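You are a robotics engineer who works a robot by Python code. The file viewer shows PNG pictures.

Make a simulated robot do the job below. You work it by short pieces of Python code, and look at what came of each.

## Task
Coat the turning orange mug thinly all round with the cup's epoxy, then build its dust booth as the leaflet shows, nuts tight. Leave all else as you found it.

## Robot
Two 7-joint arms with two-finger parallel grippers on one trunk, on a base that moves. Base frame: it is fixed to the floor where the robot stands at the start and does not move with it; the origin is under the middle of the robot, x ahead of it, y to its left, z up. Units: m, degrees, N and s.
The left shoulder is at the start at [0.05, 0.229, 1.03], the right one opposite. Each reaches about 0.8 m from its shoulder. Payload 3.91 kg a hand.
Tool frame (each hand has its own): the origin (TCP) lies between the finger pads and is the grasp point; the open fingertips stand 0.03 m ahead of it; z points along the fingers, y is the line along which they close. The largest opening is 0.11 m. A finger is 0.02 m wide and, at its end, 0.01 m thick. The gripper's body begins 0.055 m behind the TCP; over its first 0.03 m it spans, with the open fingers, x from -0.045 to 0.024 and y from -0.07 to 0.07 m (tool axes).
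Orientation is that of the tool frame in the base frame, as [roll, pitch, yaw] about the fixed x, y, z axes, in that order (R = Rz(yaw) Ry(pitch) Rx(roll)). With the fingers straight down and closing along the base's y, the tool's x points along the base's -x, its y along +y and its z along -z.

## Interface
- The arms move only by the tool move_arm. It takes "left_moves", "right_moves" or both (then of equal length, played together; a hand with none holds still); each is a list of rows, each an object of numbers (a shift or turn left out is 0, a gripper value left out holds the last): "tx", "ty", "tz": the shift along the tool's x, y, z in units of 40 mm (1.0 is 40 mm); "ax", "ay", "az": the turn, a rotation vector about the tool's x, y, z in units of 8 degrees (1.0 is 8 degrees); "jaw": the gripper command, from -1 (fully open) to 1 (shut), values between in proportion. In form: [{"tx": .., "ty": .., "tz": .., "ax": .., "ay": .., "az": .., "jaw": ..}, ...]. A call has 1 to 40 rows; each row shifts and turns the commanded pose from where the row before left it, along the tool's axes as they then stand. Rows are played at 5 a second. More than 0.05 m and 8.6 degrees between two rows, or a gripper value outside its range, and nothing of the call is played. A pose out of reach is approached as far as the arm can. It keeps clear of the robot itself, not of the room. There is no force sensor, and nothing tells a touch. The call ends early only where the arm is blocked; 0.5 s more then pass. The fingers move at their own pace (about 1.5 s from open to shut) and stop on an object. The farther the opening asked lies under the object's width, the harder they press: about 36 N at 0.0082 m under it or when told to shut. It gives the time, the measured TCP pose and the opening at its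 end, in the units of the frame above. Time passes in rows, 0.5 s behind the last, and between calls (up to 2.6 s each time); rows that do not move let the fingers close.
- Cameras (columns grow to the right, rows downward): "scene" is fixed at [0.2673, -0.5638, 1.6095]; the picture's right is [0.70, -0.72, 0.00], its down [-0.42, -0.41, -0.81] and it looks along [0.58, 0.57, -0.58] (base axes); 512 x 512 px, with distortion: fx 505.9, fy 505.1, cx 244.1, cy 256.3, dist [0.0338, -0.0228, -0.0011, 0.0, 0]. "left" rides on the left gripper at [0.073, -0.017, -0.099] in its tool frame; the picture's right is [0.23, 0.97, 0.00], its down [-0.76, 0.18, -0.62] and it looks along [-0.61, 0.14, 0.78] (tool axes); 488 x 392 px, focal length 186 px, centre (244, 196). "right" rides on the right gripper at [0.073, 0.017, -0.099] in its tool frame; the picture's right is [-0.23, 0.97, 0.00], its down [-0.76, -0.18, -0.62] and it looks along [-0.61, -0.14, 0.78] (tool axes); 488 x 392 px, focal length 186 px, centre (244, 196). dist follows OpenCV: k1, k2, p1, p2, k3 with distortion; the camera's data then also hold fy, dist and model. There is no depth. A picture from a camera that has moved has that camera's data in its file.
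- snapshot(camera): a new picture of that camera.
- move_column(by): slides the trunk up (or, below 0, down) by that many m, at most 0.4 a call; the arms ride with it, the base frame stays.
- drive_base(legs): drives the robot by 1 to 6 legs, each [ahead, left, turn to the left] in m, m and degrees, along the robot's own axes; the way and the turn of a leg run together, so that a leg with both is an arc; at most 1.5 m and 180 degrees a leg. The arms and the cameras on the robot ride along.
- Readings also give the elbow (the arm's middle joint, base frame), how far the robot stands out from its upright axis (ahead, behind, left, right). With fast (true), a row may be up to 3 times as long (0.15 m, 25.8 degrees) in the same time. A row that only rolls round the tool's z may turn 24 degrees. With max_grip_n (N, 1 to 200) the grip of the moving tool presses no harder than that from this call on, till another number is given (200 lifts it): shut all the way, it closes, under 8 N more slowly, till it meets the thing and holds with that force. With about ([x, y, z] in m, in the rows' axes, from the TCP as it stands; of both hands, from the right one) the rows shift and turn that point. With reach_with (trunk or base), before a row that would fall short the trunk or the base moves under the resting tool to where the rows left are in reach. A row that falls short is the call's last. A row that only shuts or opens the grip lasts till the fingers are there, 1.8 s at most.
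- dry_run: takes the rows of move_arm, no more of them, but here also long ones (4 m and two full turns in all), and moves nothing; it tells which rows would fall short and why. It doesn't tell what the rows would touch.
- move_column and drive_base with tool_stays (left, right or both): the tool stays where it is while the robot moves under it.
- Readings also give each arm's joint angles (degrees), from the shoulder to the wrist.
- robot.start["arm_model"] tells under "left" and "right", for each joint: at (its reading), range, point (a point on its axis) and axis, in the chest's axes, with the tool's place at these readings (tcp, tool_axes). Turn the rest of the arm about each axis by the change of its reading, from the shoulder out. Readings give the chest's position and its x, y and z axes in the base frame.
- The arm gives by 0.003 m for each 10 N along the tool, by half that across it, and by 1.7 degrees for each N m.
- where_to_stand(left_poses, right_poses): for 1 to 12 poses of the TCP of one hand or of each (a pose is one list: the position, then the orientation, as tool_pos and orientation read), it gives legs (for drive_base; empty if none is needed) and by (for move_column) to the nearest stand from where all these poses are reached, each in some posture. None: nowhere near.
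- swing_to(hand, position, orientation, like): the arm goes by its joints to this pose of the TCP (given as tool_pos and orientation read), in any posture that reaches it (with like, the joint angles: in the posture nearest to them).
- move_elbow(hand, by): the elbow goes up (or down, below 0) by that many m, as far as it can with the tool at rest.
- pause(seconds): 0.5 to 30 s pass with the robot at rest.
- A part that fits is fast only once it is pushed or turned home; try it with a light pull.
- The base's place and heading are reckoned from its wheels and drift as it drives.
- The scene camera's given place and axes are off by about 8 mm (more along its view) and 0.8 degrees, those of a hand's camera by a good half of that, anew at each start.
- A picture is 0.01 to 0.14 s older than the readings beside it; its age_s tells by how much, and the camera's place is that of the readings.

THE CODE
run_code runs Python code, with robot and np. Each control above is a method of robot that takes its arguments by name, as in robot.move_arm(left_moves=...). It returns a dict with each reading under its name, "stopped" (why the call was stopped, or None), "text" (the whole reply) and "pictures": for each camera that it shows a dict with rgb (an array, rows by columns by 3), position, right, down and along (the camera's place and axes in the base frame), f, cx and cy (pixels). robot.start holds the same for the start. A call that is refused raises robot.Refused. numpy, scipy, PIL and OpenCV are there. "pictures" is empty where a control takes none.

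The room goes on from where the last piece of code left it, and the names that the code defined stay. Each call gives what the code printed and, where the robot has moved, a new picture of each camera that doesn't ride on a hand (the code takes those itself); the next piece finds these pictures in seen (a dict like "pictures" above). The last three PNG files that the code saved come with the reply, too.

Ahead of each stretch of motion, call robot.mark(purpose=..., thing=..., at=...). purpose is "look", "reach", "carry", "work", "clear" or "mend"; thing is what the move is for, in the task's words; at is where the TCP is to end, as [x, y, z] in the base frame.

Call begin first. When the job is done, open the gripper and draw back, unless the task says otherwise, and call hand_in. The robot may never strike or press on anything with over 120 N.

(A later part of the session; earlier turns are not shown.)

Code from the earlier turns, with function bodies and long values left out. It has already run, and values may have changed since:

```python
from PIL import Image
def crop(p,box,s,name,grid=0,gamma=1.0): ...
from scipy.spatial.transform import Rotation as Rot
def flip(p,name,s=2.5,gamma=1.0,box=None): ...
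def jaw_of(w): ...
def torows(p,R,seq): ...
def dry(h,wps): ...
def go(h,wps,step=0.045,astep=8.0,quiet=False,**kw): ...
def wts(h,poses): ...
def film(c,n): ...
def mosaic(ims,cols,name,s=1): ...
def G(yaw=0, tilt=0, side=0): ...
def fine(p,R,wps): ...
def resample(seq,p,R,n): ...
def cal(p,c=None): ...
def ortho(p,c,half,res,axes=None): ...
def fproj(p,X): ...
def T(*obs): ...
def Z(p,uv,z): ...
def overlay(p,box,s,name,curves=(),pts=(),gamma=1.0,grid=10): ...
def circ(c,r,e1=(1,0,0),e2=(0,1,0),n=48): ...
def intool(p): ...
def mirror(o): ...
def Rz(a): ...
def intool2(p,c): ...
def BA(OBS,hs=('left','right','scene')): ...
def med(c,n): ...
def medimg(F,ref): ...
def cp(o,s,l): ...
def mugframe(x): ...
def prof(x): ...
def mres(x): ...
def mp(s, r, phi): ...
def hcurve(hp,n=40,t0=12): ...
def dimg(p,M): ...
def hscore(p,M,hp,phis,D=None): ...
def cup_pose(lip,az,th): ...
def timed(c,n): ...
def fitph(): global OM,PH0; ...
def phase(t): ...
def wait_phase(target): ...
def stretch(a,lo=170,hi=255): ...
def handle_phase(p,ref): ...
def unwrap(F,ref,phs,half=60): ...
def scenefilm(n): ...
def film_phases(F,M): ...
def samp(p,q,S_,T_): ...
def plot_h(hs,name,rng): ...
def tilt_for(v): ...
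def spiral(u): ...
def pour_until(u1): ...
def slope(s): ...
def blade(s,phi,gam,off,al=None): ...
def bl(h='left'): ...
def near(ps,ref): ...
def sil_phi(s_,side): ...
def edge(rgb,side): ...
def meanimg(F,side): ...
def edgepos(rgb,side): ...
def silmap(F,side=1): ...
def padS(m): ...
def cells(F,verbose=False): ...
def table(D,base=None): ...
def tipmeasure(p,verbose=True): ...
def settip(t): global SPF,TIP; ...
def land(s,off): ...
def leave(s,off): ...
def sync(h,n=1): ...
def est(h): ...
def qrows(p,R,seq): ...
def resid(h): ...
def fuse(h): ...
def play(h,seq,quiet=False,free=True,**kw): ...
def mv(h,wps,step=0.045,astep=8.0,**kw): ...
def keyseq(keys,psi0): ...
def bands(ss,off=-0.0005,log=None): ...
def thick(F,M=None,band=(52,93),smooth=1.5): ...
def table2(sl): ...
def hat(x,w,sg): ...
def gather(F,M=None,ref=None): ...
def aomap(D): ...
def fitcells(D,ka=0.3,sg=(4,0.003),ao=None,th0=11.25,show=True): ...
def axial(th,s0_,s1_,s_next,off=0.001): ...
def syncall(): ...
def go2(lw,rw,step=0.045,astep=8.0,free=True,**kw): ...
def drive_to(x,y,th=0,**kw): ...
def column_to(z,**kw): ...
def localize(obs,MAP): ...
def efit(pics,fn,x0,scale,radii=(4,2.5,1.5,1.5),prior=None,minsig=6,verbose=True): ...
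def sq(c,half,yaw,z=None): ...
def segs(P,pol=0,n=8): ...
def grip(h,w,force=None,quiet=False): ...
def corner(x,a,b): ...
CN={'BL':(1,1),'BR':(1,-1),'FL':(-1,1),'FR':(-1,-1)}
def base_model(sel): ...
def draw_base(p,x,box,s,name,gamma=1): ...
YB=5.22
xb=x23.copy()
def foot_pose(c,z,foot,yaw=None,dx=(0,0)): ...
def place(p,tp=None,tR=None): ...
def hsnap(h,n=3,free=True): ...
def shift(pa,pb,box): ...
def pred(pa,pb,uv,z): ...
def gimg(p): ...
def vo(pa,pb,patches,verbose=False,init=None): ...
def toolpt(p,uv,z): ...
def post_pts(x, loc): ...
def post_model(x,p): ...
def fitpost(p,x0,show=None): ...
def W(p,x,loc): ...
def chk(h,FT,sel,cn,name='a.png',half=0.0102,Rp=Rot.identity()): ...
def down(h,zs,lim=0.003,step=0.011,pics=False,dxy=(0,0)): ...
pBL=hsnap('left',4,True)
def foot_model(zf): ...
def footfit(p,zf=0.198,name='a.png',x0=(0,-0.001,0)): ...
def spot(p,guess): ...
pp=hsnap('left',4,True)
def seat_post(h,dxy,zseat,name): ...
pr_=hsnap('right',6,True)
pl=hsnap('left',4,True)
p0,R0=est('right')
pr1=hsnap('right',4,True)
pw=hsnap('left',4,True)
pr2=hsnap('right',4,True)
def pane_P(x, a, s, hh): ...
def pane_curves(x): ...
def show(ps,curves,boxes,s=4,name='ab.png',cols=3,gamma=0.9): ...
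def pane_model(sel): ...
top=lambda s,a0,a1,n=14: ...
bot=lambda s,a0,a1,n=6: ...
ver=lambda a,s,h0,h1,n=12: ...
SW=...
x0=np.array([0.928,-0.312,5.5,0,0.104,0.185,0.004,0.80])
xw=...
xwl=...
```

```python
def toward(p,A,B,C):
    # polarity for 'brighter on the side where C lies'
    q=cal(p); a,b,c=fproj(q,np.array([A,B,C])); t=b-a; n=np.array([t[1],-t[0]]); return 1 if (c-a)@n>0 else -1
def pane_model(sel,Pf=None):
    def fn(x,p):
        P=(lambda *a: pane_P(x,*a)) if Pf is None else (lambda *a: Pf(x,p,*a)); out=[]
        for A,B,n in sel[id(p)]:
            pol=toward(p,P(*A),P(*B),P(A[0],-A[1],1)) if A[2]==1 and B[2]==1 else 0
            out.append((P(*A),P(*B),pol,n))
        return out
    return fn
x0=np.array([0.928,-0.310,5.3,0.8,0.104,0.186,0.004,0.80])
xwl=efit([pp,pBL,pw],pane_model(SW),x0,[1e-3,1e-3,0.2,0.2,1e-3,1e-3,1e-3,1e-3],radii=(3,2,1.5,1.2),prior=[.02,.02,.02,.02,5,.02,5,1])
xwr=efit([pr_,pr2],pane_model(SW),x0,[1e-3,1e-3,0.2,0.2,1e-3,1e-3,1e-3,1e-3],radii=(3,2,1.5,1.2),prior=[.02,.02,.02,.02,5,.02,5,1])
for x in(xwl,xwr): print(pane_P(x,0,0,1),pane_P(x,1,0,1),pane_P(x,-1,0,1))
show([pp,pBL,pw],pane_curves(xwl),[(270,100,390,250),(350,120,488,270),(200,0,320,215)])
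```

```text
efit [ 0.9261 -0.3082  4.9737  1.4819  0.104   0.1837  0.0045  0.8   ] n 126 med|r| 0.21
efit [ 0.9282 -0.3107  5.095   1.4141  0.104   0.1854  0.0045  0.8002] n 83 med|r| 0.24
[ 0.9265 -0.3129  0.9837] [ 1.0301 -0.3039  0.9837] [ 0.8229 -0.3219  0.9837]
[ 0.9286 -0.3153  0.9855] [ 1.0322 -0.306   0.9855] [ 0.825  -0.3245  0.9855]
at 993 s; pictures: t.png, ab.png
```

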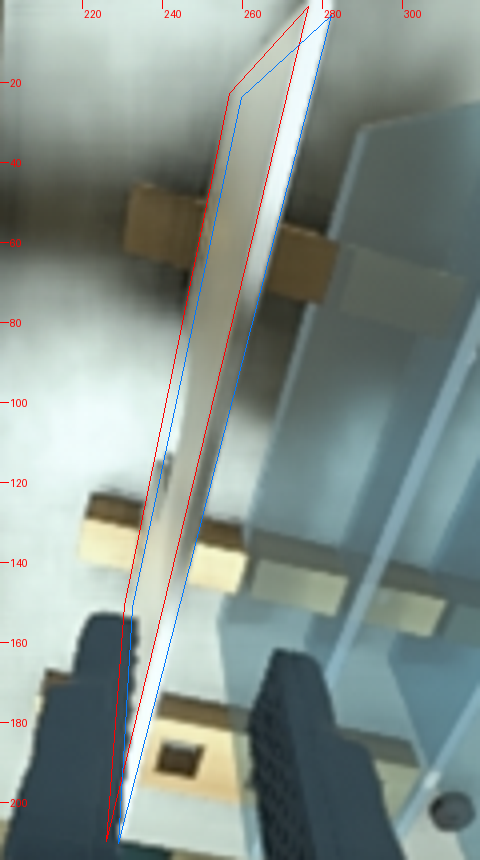

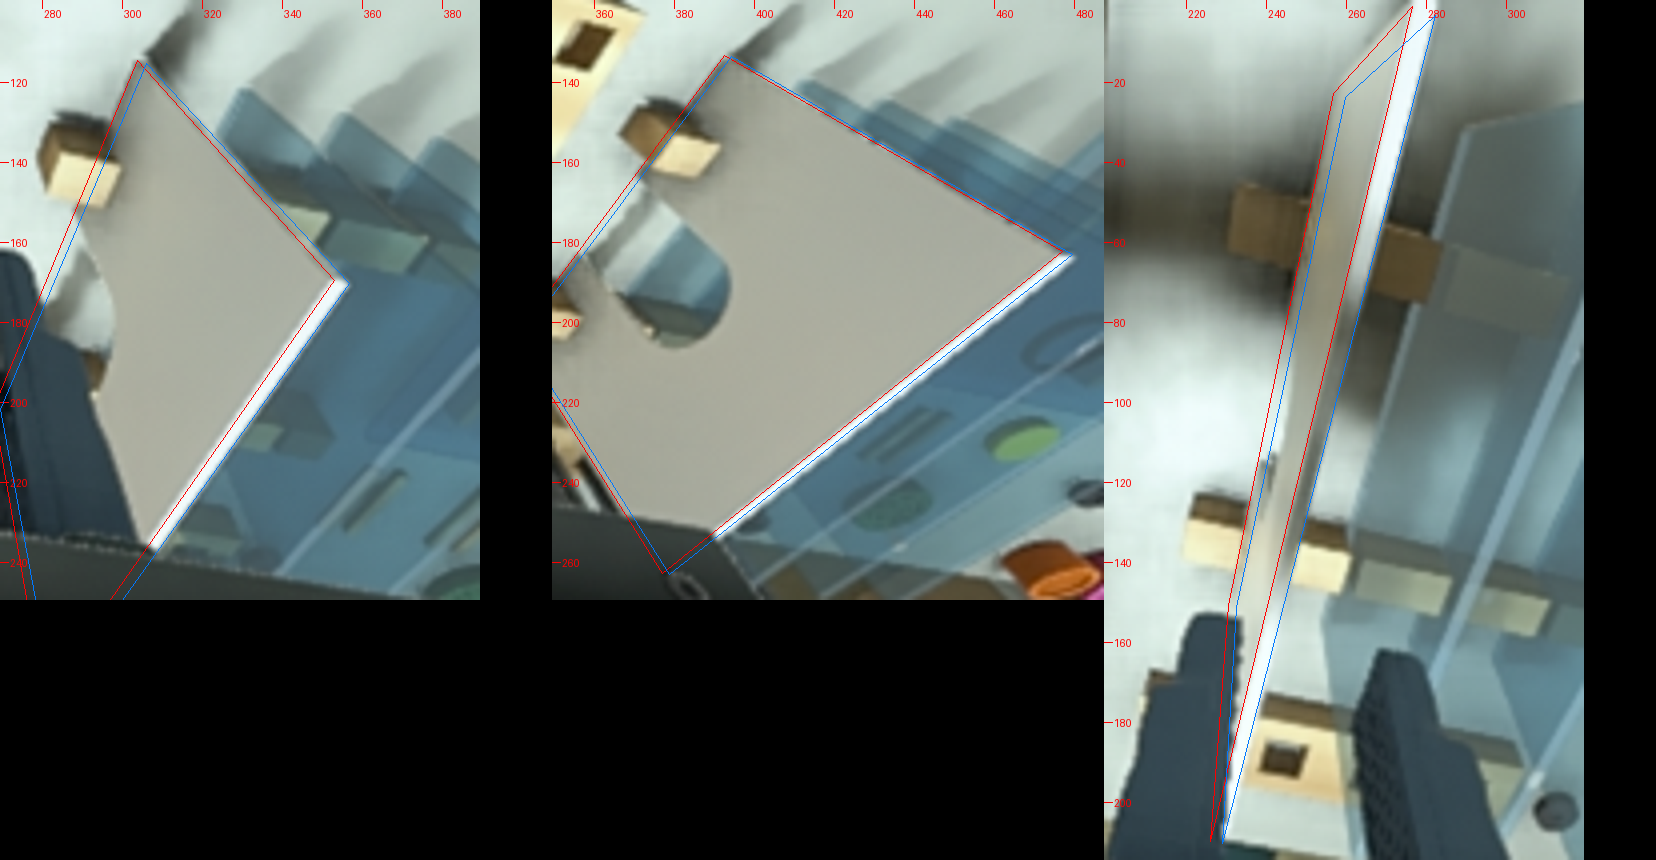

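```python
r=mv('left',[((0.927,-0.3105,1.03),G(5.05,0)),((0.927,-0.310,0.965),None)],step=0.03)
pw1=hsnap('left',4,True)
grip('left',None)
robot.mark(purpose='carry',thing='white slotted wall to the left side of the booth',at=[0.887,0.0145,1.20])
r=mv('left',[((0.927,-0.3095,1.01),None,None,0.015),((0.927,-0.3095,1.12),None)])
pw2=hsnap('left',6,True); pr3=hsnap('right',6,True)
flip(pw2,'a.png'); flip(pr3,'b.png')
```

```text
t=997.1 left at [ 0.927 -0.31   0.965] res mm [-0.5  1.5  0.7] deg [-0.   0.1 -0.2] open 0.0258 q [88.4, 1.2, -105.8, 74.8, -87.2, 74.4, 77.4]
t=998.8 left grip open 0.0039 res mm [-0.3  1.3  1. ] deg [-0.1  0.1 -0.2]
t=1000.6 left at [ 0.927  -0.3095  1.12  ] res mm [ 0.5 -1.4  1.1] deg [-0.1  0.1 -0.2] open 0.0039 q [102.5, 2.7, -95.3, 76.1, -76.7, 88.5, 76.6]
at 1003 s; pictures: scene, a.png, b.png
```

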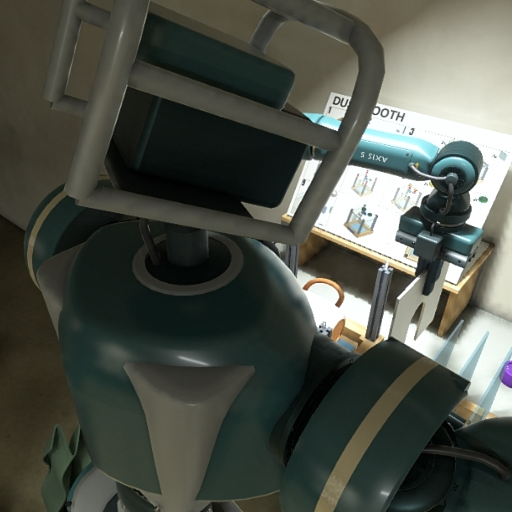

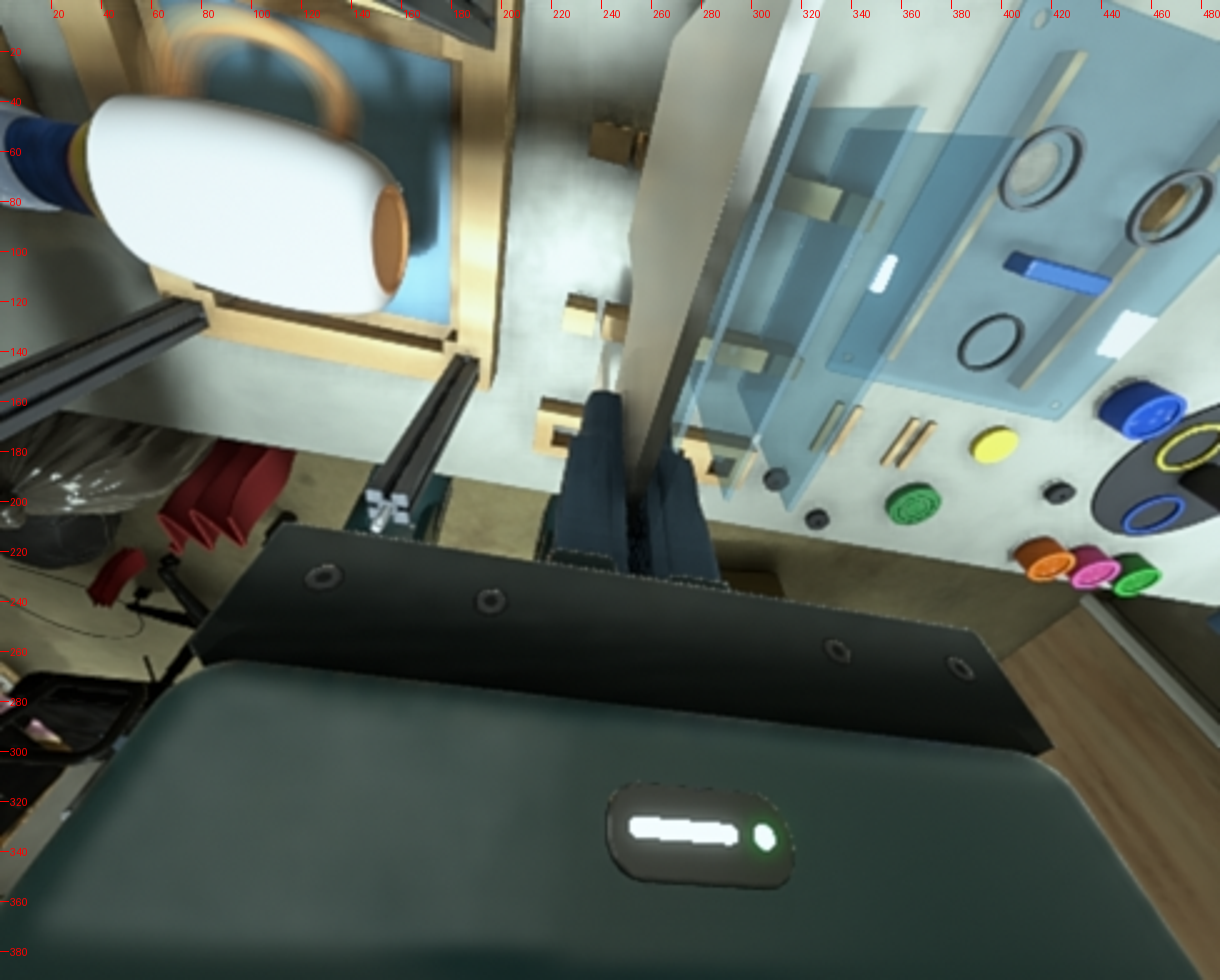

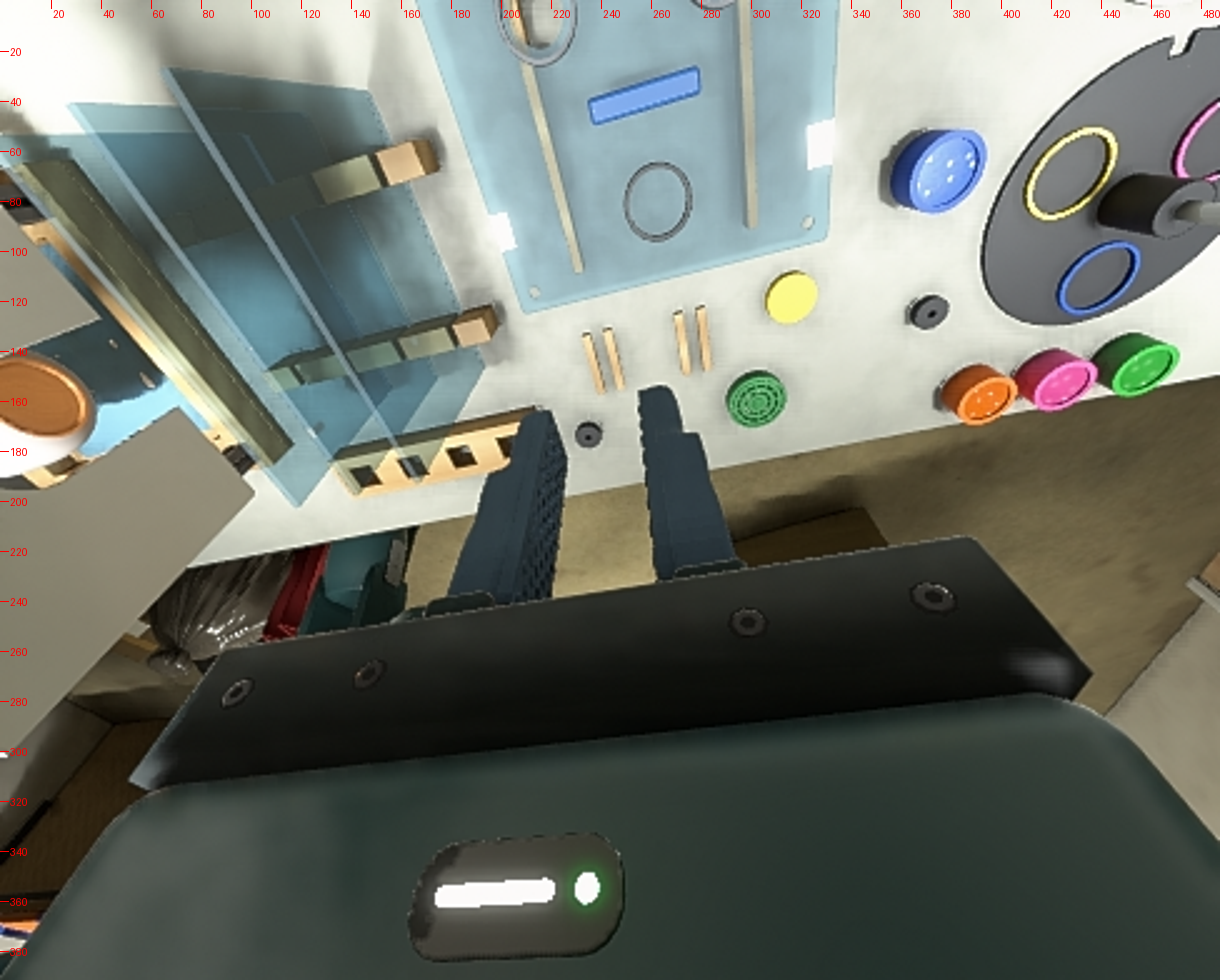

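```python
ims=[]
for q,c in [(pl,(260,158)),(pr1,(34,202)),(pr1,(177,170)),(pw2,(154,202)),(pr2,(29,242)),(pBL,(247,149))]:
    b=(c[0]-17,c[1]-17,c[0]+17,c[1]+17); crop(q,b,14,'t.png',4,0.8); ims.append(np.array(Image.open('t.png')))
mosaic(ims,3,'ab.png')
```

```text
at 1003 s; pictures: t.png, ab.png
```

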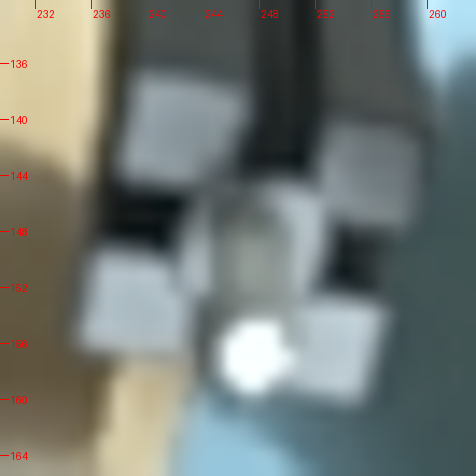

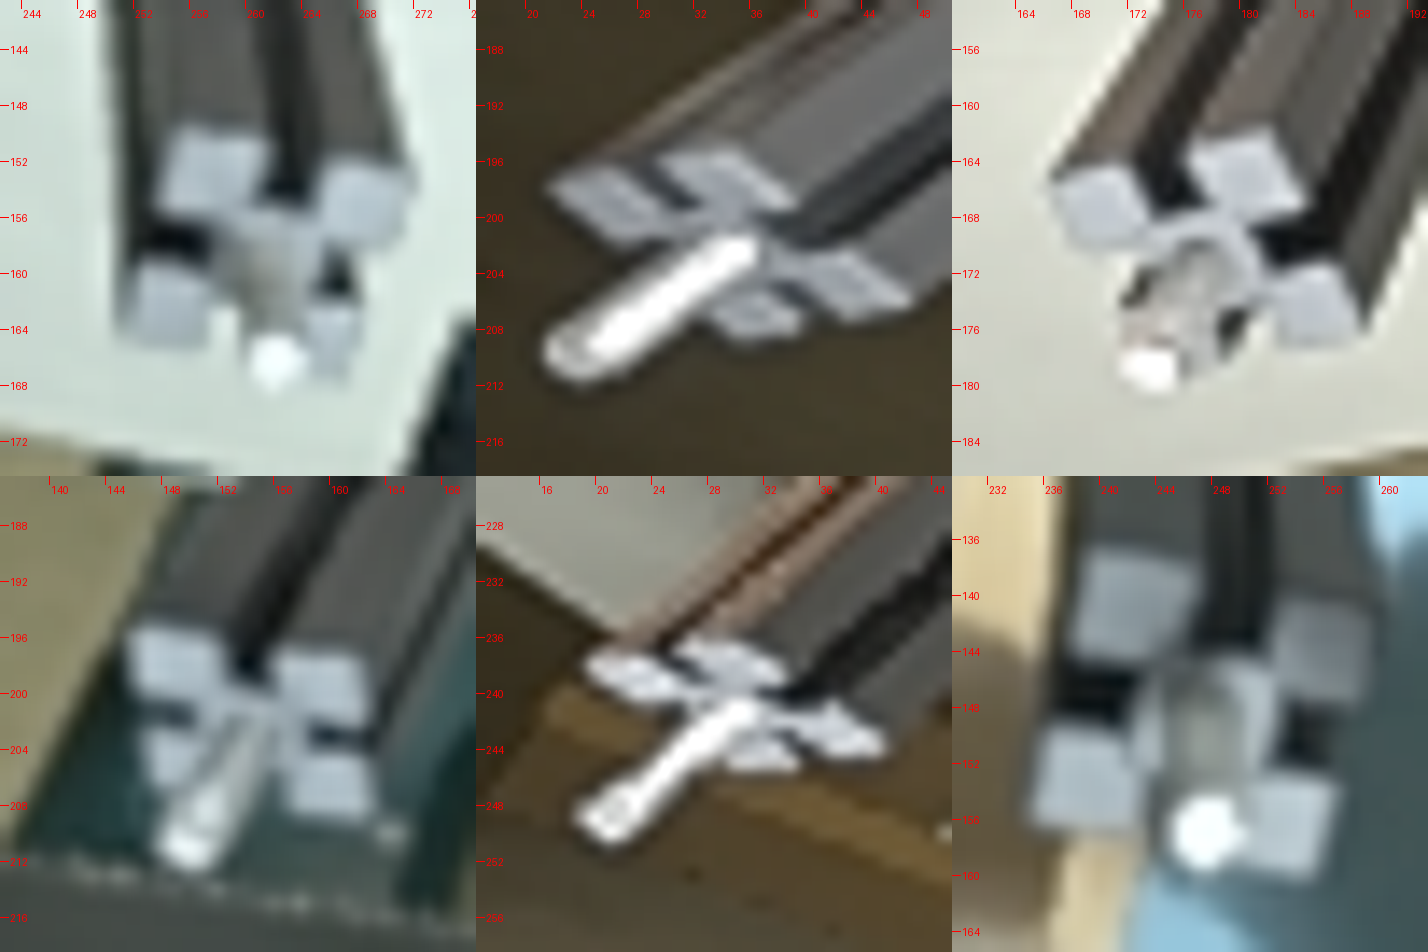

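```python
print('FL',T((pl,(260.6,158.6)),(pr1,(34.3,202))))
print('FR',T((pr1,(177.7,170)),(pw2,(154.5,202)),(pr2,(29.8,241))))
print('FR r',T((pr1,(177.7,170)),(pr2,(29.8,241))))
print('FR tip',T((pr1,(173.7,178.8)),(pw2,(149.8,211.2)),(pr2,(20.8,248.8))), 'FL tip',T((pl,(261.8,166.3)),(pr1,(23.8,209.5))))
def top_segs(p,c,yaw,w,s,skip=()):
    R=Rz(yaw); P=lambda a,b: np.array(c)+R.apply([a,b,0]); out=[]
    for a in(1,-1):
        for b in(1,-1):
            if (a,b) in skip: continue
            C=P(a*(w+s)/2,b*(w+s)/2)
            for A,B in [((a*w,b*s),(a*w,b*w)),((a*s,b*w),(a*w,b*w)),((a*(w-0.005),b*s),(a*w,b*s)),((a*s,b*(w-0.005)),(a*s,b*w))]:
                out.append((P(*A),P(*B),toward(p,P(*A),P(*B),C),3))
    return out
def top_curves(c,yaw,w=0.011,s=0.0026):
    R=Rz(yaw); return [np.array([np.array(c)+R.apply([a*u,b*v,0]) for u,v in((s,s),(w,s),(w,w),(s,w),(s,s))]) for a in(1,-1) for b in(1,-1)]
def topfit(p,c0,z=None,w=None,skip=(),verbose=True,radii=(2,1.2,1.0)):
    f=lambda x,p: top_segs(p,[x[0],x[1],c0[2]],x[2],x[3],x[4],skip)
    return efit([p],f,[c0[0],c0[1],YB,0.011 if w is None else w,0.0026],[1e-3,1e-3,1,1e-3,1e-3],radii=radii,prior=[.02,.02,.5,.1 if w is None else 5,.1 if w is None else 2],verbose=verbose)
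for q,uv in [(pl,(260.6,158.6)),(pr1,(177.7,170)),(pw2,(154.5,202)),(pBL,(247.2,148.3))]:
    topfit(q,Z(q,uv,1.018))
```

```text
FL (array([0.7764, 0.0045, 1.0252]), [array([ 0. , -0.1]), array([0. , 0.1])])
FR (array([ 0.7988, -0.2154,  1.0254]), [array([-0.3, -0. ]), array([ 0.2, -0.1]), array([0.1, 0.1])])
FR r (array([ 0.799 , -0.2158,  1.0255]), [array([-0.1, -0.2]), array([0.1, 0.1])])
FR tip (array([ 0.7978, -0.2151,  1.0422]), [array([-0.1, -0.8]), array([-0. , -0.6]), array([0.3, 1. ])]) FL tip (array([0.7762, 0.0039, 1.0419]), [array([ 0.2, -0.8]), array([0.3, 0.6])])
efit [0.7726 0.0014 5.0179 0.0109 0.0026] n 40 med|r| 0.12
efit [ 0.7931 -0.2117  5.3901  0.0111  0.0029] n 44 med|r| 0.09
efit [ 0.7903 -0.213   5.7933  0.0114  0.0024] n 52 med|r| 0.11
efit [0.9917 0.0223 5.2276 0.0107 0.0029] n 52 med|r| 0.12
at 1003 s; pictures: none, as the robot has not moved
```

```python
ZT=1.0253
for nm,q,uv in [('FL',pl,(260.6,158.6)),('FR',pr1,(177.7,170)),('FR',pw2,(154.5,202)),('BL',pBL,(247.2,148.3))]:
    x=topfit(q,Z(q,uv,ZT)); print(nm,np.round((x[:2]-corner(xb,*CN[nm])[:2])*1000,1))
# base in the same pictures
for nm,q,sel in [('FL',pl,([],[(0,0.55,0.98),(1,0.15,0.9)])),('BL',pBL,(['BR'],[(3,0.05,0.85),(2,0.65,0.98),(0,0.02,0.35)]))]:
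    xx=efit([q],base_model({id(q):sel}),xb,[1e-3,1e-3,0.2,1e-3,1e-3,1e-3],radii=(2,1.5,1.2),prior=[0.02,0.02,0.05,10,10,10]); print(nm,corner(xx,*CN[nm]))
def held_P(x,p,a,s,hh):
    # x: bottom centre in tool (3), rot x, y, z (deg), halfw, H ; a=+1 toward the camera side, s=+1 is tool -y
    R=Rot.from_euler('xyz',x[3:6],degrees=True); tp,tR=p.get('holder',(p['tp'],p['tR']))
    return tp+tR.apply(np.array(x[:3])+R.apply([a*x[6],-s*0.002,-hh*x[7]]))
def held_curves(x,p): return [np.array([held_P(x,p,a,s,hh) for a,hh in((-1,0),(-1,1),(1,1),(1,0),(-1,0))]) for s in(1,-1)]
xh=np.array([-0.0005,0,0.166,0,0,0,0.104,0.185])
pr3['holder']=(pw2['tp'],pw2['tR'])
overlay(pw2,(225,0,335,200),6,'a.png',held_curves(xh,pw2)); overlay(pr3,(0,70,130,300),5,'b.png',held_curves(xh,pr3))
```

```text
efit [0.776  0.0033 4.9615 0.0106 0.0025] n 41 med|r| 0.14
FL [-1.1 -1.2]
efit [ 0.7971 -0.2153  5.4047  0.0107  0.0027] n 44 med|r| 0.10
FR [-0.  -0.7]
efit [ 0.7977 -0.2155  5.7737  0.011   0.0023] n 52 med|r| 0.11
FR [ 0.6 -0.9]
efit [0.9948 0.0234 5.2336 0.0103 0.0028] n 52 med|r| 0.11
BL [-1.3 -1.1]
efit [ 0.8966 -0.0951  5.3411  0.84    0.0111  0.1299] n 29 med|r| 0.04
FL [0.7769 0.0042 0.84  ]
efit [ 0.8964 -0.0951  5.1147  0.84    0.0111  0.1299] n 65 med|r| 0.09
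BL [0.9962 0.0243 0.84  ]
at 1003 s; pictures: a.png, b.png
```

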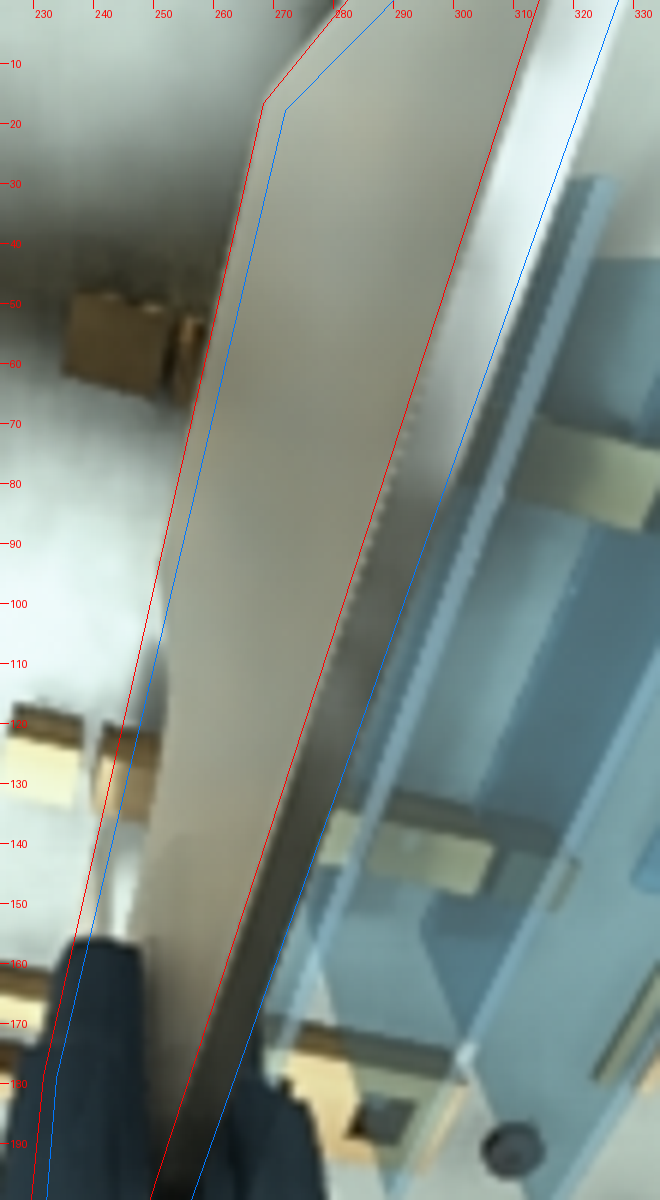

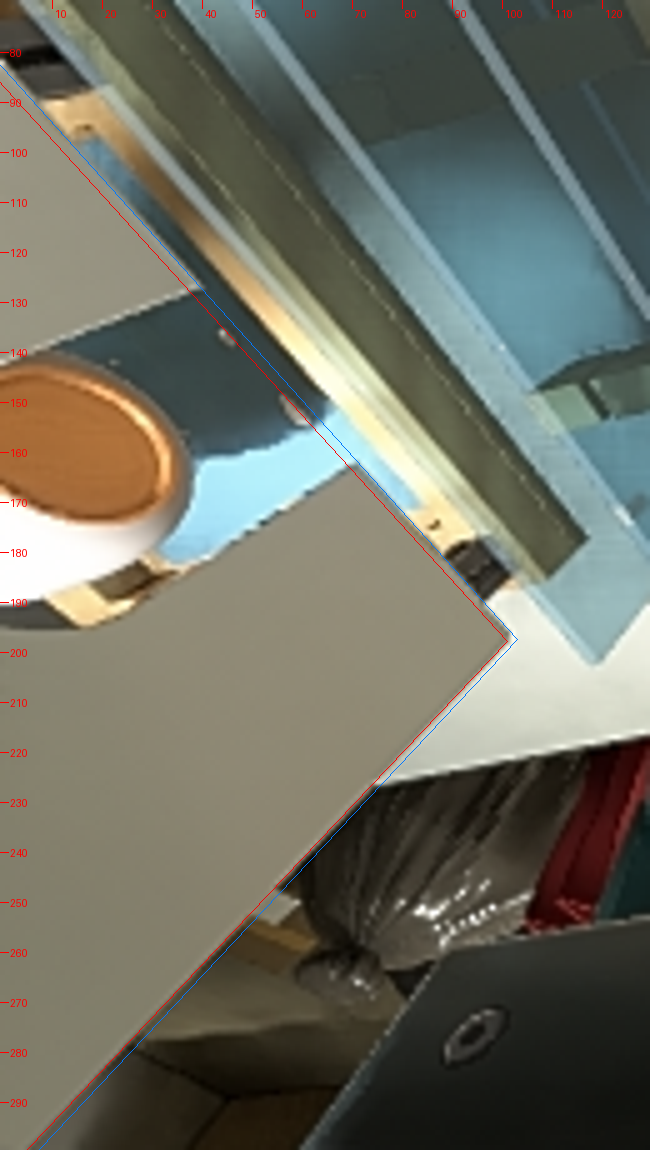

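```python
tFL=np.array([0.7762,0.0036,ZT]); tBL=np.array([0.9952,0.0237,ZT]); mid=(tFL+tBL)/2; yw=np.degrees(np.arctan2(*(tBL-tFL)[[1,0]])); print(mid,yw)
xh[0]=0.001
Rt=G(yw,0); tgt=np.r_[mid[:2],1.047]-Rt.apply(xh[:3]); print(tgt)
r=mv('left',[((0.927,-0.3095,1.20),None),((0.924,-0.285,1.238),None),((0.888,-0.02,1.238),Rt),(tgt+[0,0,0.012],Rt,None,0.02),(tgt,Rt,None,0.012)])
pw3=hsnap('left',6,True); flip(pw3,'b.png')
overlay(pw3,(245,0,295,50),20,'a.png',held_curves(xh,pw3)+top_curves(tBL,YB,0.0107),grid=5,gamma=0.8)
```

```text
[0.8857 0.0136 1.0253] 5.243962112214592
[0.8847 0.0136 1.213 ]
t=1008.6 left at [0.8847 0.0135 1.213 ] res mm [ 0.1  0.1 -2. ] deg [-0.2 -0.2 -0. ] open 0.0039 q [111.9, 56.6, -89.6, 104.5, -73.2, 104.7, 54.6]
at 1010 s; pictures: scene, b.png, a.png
```

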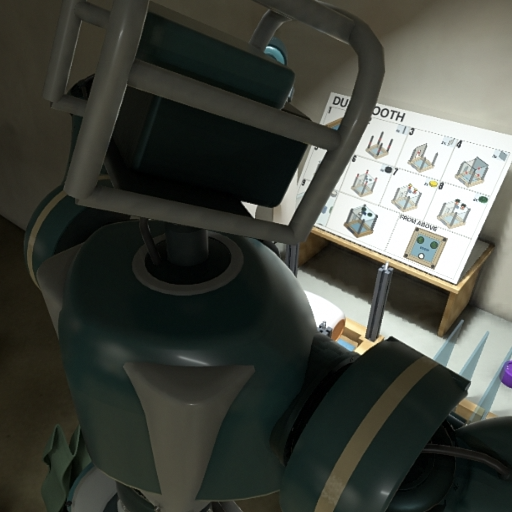

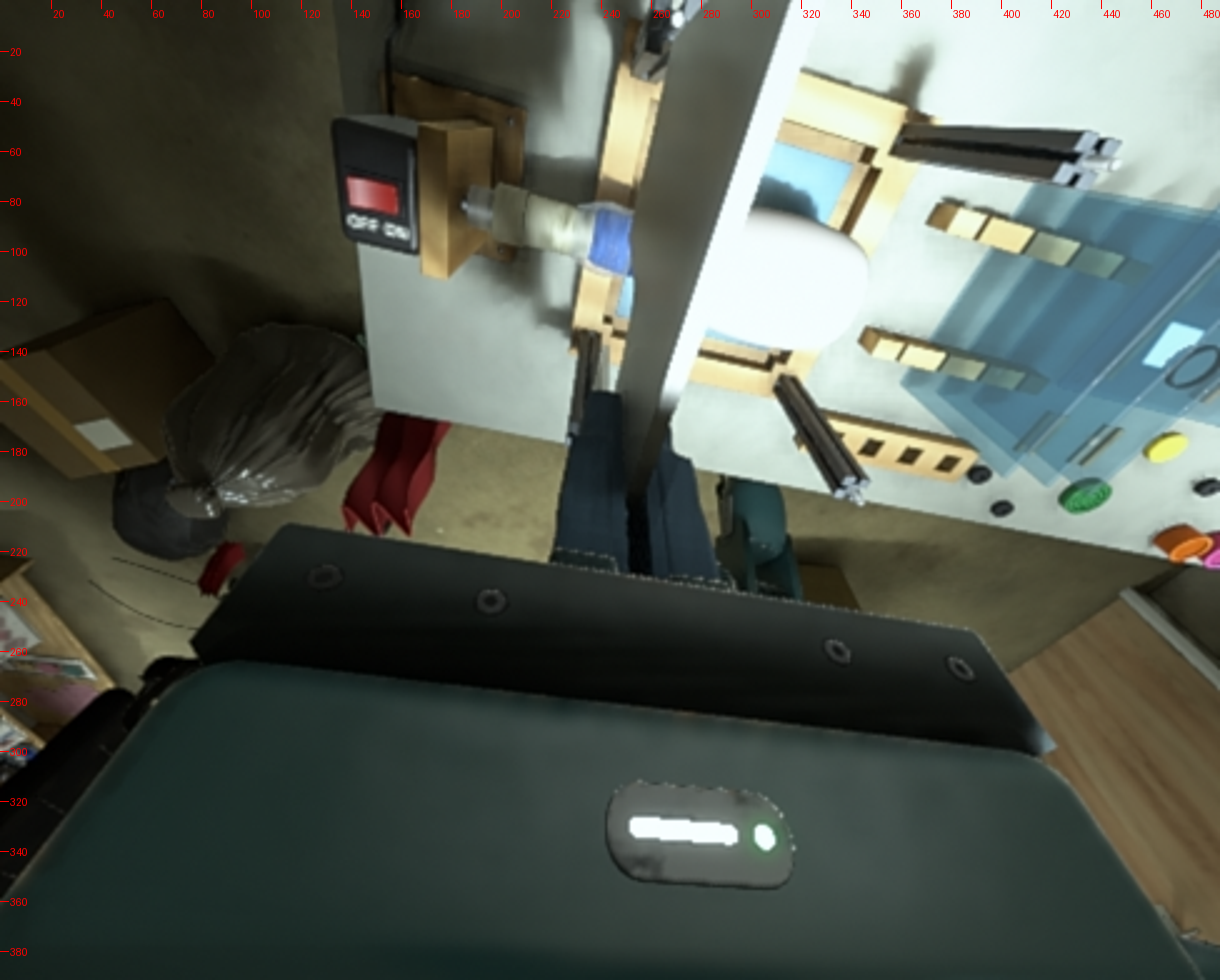

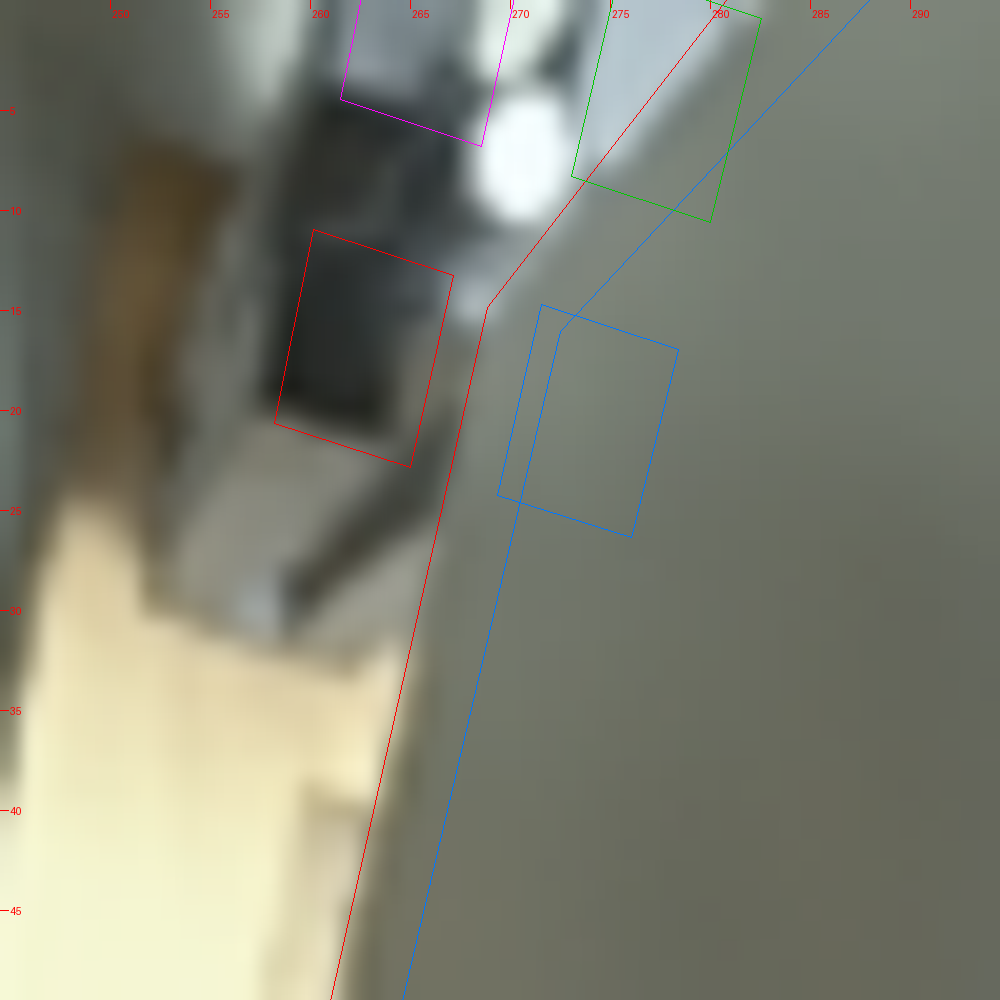

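```python
def held_fit(ps,x0,sel,prior=(.02,.02,5,.3,5,.02,5,5)):
    return efit(ps,pane_model({id(p):sel for p in ps},held_P),x0,[1e-3,1e-3,1e-3,.2,.2,.2,1e-3,1e-3],radii=(2,1.2,1.0),prior=list(prior),minsig=3)
SH=[bot(1,0.35,1,16),ver(1,1,0,0.35,10),top(1,0.12,0.6,10),top(-1,0.25,0.6,10)]
xh2=held_fit([pw2,pw3],xh,SH)
def toolP(x,a,s,hh): return held_P(x,{'tp':np.zeros(3),'tR':Rot.identity()},a,s,hh)
print('corners in tool',toolP(xh2,1,0,0),toolP(xh2,-1,0,0))
def post_lines(c,t,w=0.0107):
    R=Rz(YB); return [np.array([np.array(c)+R.apply([a*w,b*w,0]),np.array(t)+R.apply([a*w,b*w,0])]) for a,b in((1,1),(1,-1),(-1,1))]
overlay(pw3,(218,120,258,185),16,'b.png',post_lines(corner(xb,-1,1),tFL)+top_curves(tFL,YB,0.0107)+[sq([xb[0],xb[1],0.84],0.13,YB)],grid=5,gamma=0.7)
xx=efit([pw3],base_model({id(pw3):([],[(0,0.05,0.38),(0,0.7,0.98),(3,0.02,0.4),(1,0.45,0.75),(2,0.6,0.8)])}),xb,[1e-3,1e-3,0.2,1e-3,1e-3,1e-3],radii=(2,1.5,1.2),prior=[0.02,0.02,0.05,10,10,10])
print('FL',corner(xx,-1,1),'BL',corner(xx,1,1))
x=topfit(pw3,tBL,w=0.0107,skip=[(-1,-1),(-1,1)])
xBR=topfit(pw3,np.r_[corner(xb,1,-1)[:2],ZT],w=0.0107,radii=(3,2,1.2)); xFR=topfit(pw3,np.r_[corner(xb,-1,-1)[:2],ZT],w=0.0107); print(corner(xx,1,-1),corner(xx,-1,-1))
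overlay(pw3,(410,40,460,85),16,'a.png',top_curves(np.r_[xBR[:2],ZT],YB,0.0107),grid=5,gamma=0.8)
```

```text
efit [ 0.0005 -0.0001  0.166   0.1377 -0.0001 -0.0101  0.104   0.185 ] n 72 med|r| 0.20
corners in tool [ 0.1045 -0.0001  0.166 ] [-0.1035 -0.      0.166 ]
efit [ 0.8972 -0.0928  5.1994  0.84    0.0111  0.1299] n 55 med|r| 0.07
FL [0.7777 0.0068 0.84  ] BL [0.9968 0.0267 0.84  ]
efit [0.9959 0.0247 5.5692 0.0107 0.0026] n 11 med|r| 0.07
efit [ 1.0151 -0.194   2.7706  0.0106  0.0025] n 42 med|r| 0.29
efit [ 0.7971 -0.213   4.8633  0.0107  0.0026] n 46 med|r| 0.13
[ 1.0167 -0.1924  0.84  ] [ 0.7976 -0.2123  0.84  ]
at 1010 s; pictures: b.png, a.png
```

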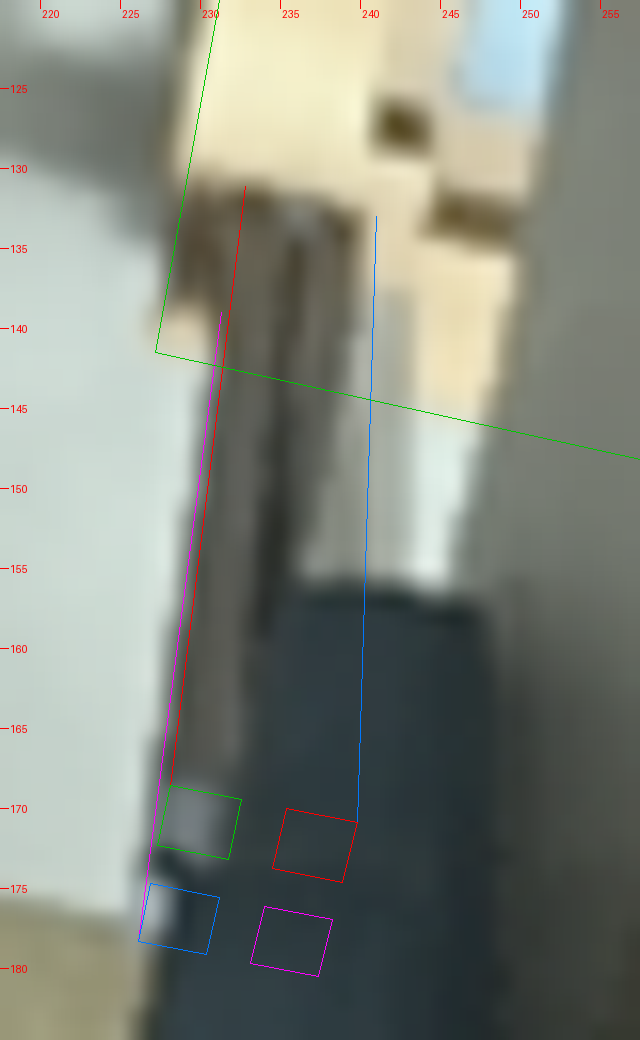

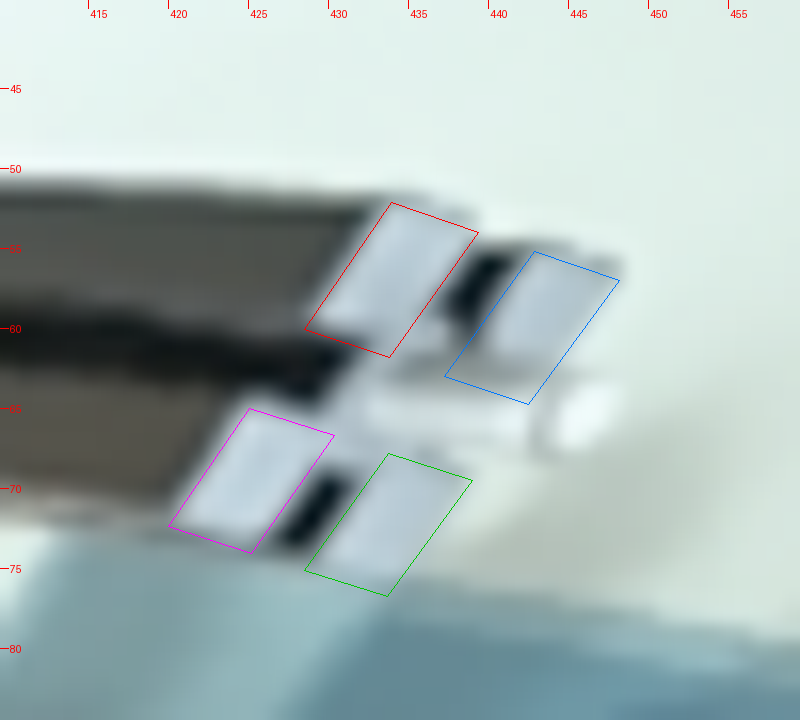

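```python
pL,RL=est('left'); print(pL)
r=mv('left',[(np.array([0.8857,0.0148,1.205]),None),(np.array([0.8857,0.0148,1.1955]),None)],step=0.008)
pw4=hsnap('left',8,True)
x=topfit(pw4,tBL+[0.0007,0.001,0],w=0.0107,skip=[(-1,-1),(-1,1)])
xx=efit([pw4],base_model({id(pw4):([],[(0,0.05,0.38),(0,0.7,0.98),(3,0.02,0.4),(1,0.45,0.75),(2,0.6,0.8)])}),xb,[1e-3,1e-3,0.2,1e-3,1e-3,1e-3],radii=(2,1.5,1.2),prior=[0.02,0.02,0.05,10,10,10])
print('FL',corner(xx,-1,1),'BL',corner(xx,1,1)); print('pane',held_P(xh2,pw4,-1,0,0),held_P(xh2,pw4,1,0,0))
tB=np.r_[x[:2],ZT]; tF=tFL+[0.0003,0.0012,0]
overlay(pw4,(250,0,290,36),24,'a.png',held_curves(xh2,pw4)+top_curves(tB,YB,0.0107),grid=5,gamma=0.8)
overlay(pw4,(218,150,248,190),24,'b.png',post_lines(corner(xx,-1,1),tF)+top_curves(tF,YB,0.0107),grid=5,gamma=0.7)
```

```text
[0.8847 0.0136 1.2126]
t=1014.1 left at [0.8857 0.0148 1.1955] res mm [-0.9  0.9  0.5] deg [-0.2 -0.1 -0. ] open 0.0039 q [110.3, 57.4, -90.1, 105.6, -74.5, 103.1, 54.5]
efit [0.9956 0.0247 5.2429 0.0107 0.0026] n 8 med|r| 0.01
efit [ 0.8972 -0.0929  5.1227  0.84    0.0111  0.1299] n 55 med|r| 0.13
FL [0.7779 0.0068 0.84  ] BL [0.997  0.0264 0.84  ]
pane [0.7826 0.0054 1.0295] [0.9897 0.0244 1.0297]
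at 1016 s; pictures: scene, a.png, b.png
```

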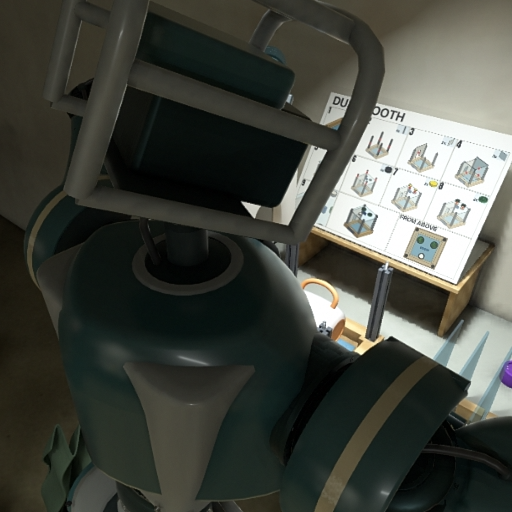

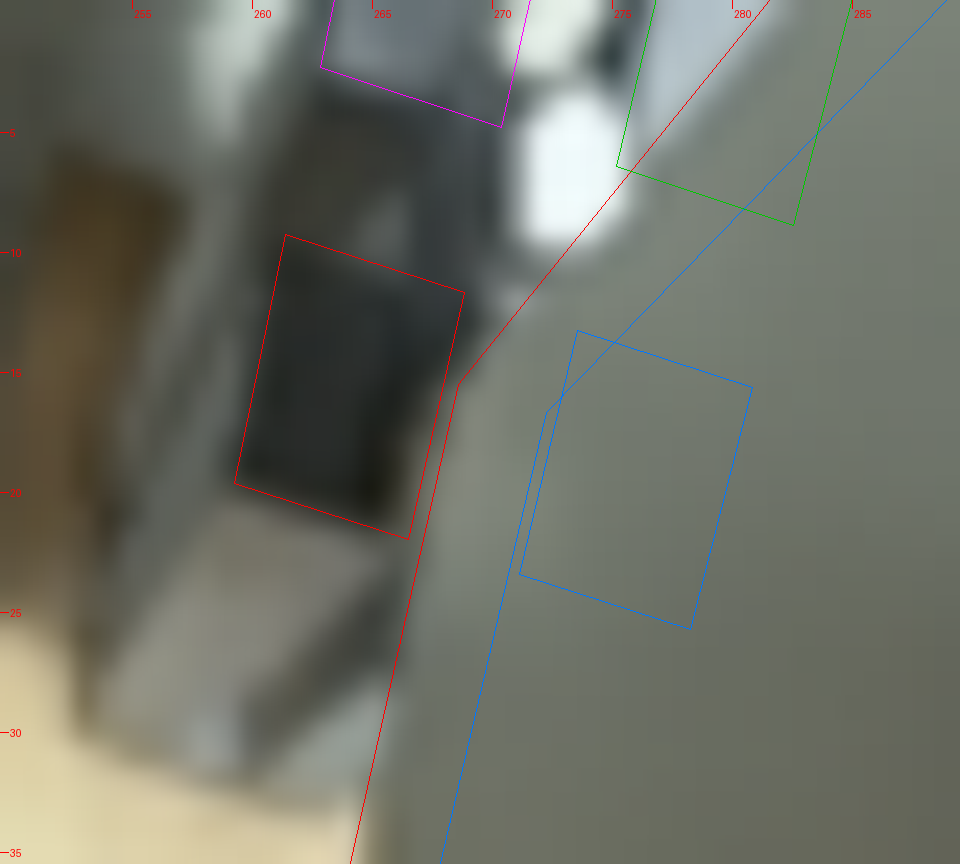

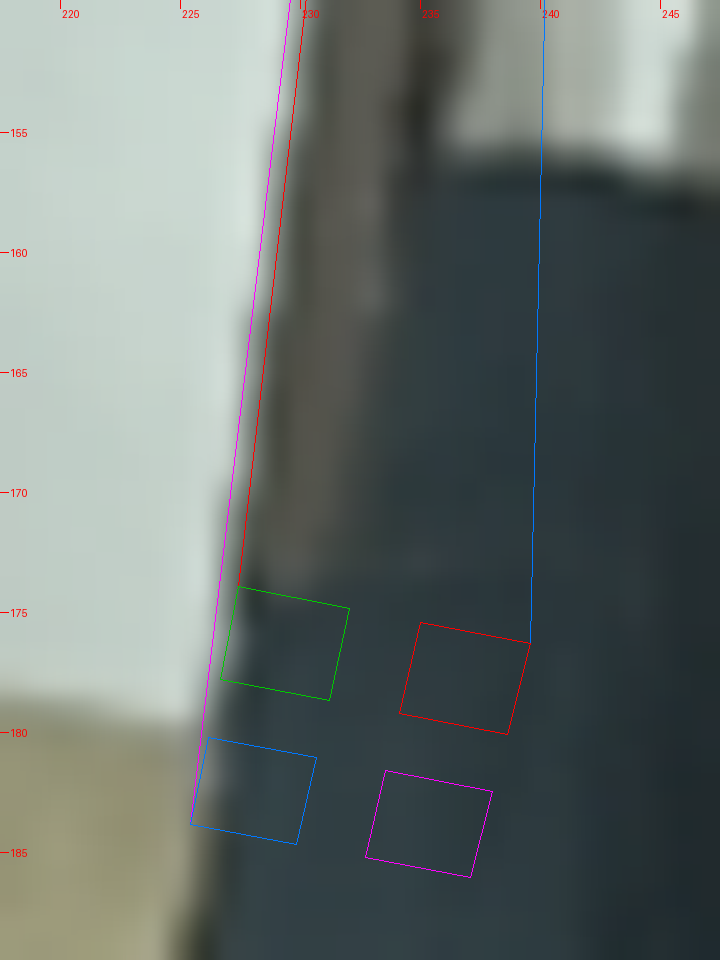

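```python
ok,_=down('left',[1.187],lim=0.0025,step=0.005)
if ok: ok,s=down('left',[1.165],lim=0.003,step=0.008,pics=True); flip(s[-1][1],'a.png')
```

```text
t=1019.2 left at [0.8855 0.015  1.187 ] res mm [ 0.6 -0.8  0.4] deg [-0.   0.3  0.1] open 0.0039 q [109.3, 57.9, -90.5, 106.5, -75.4, 102.0, 54.6]
t=1020.3 left at [0.8855 0.015  1.165 ] res mm [ 0.5 -2.1 -0.7] deg [-0. -0. -0.] open 0.0039 q [106.9, 58.5, -91.3, 108.1, -77.4, 99.5, 55.0]
at 1021 s; pictures: scene, a.png
```

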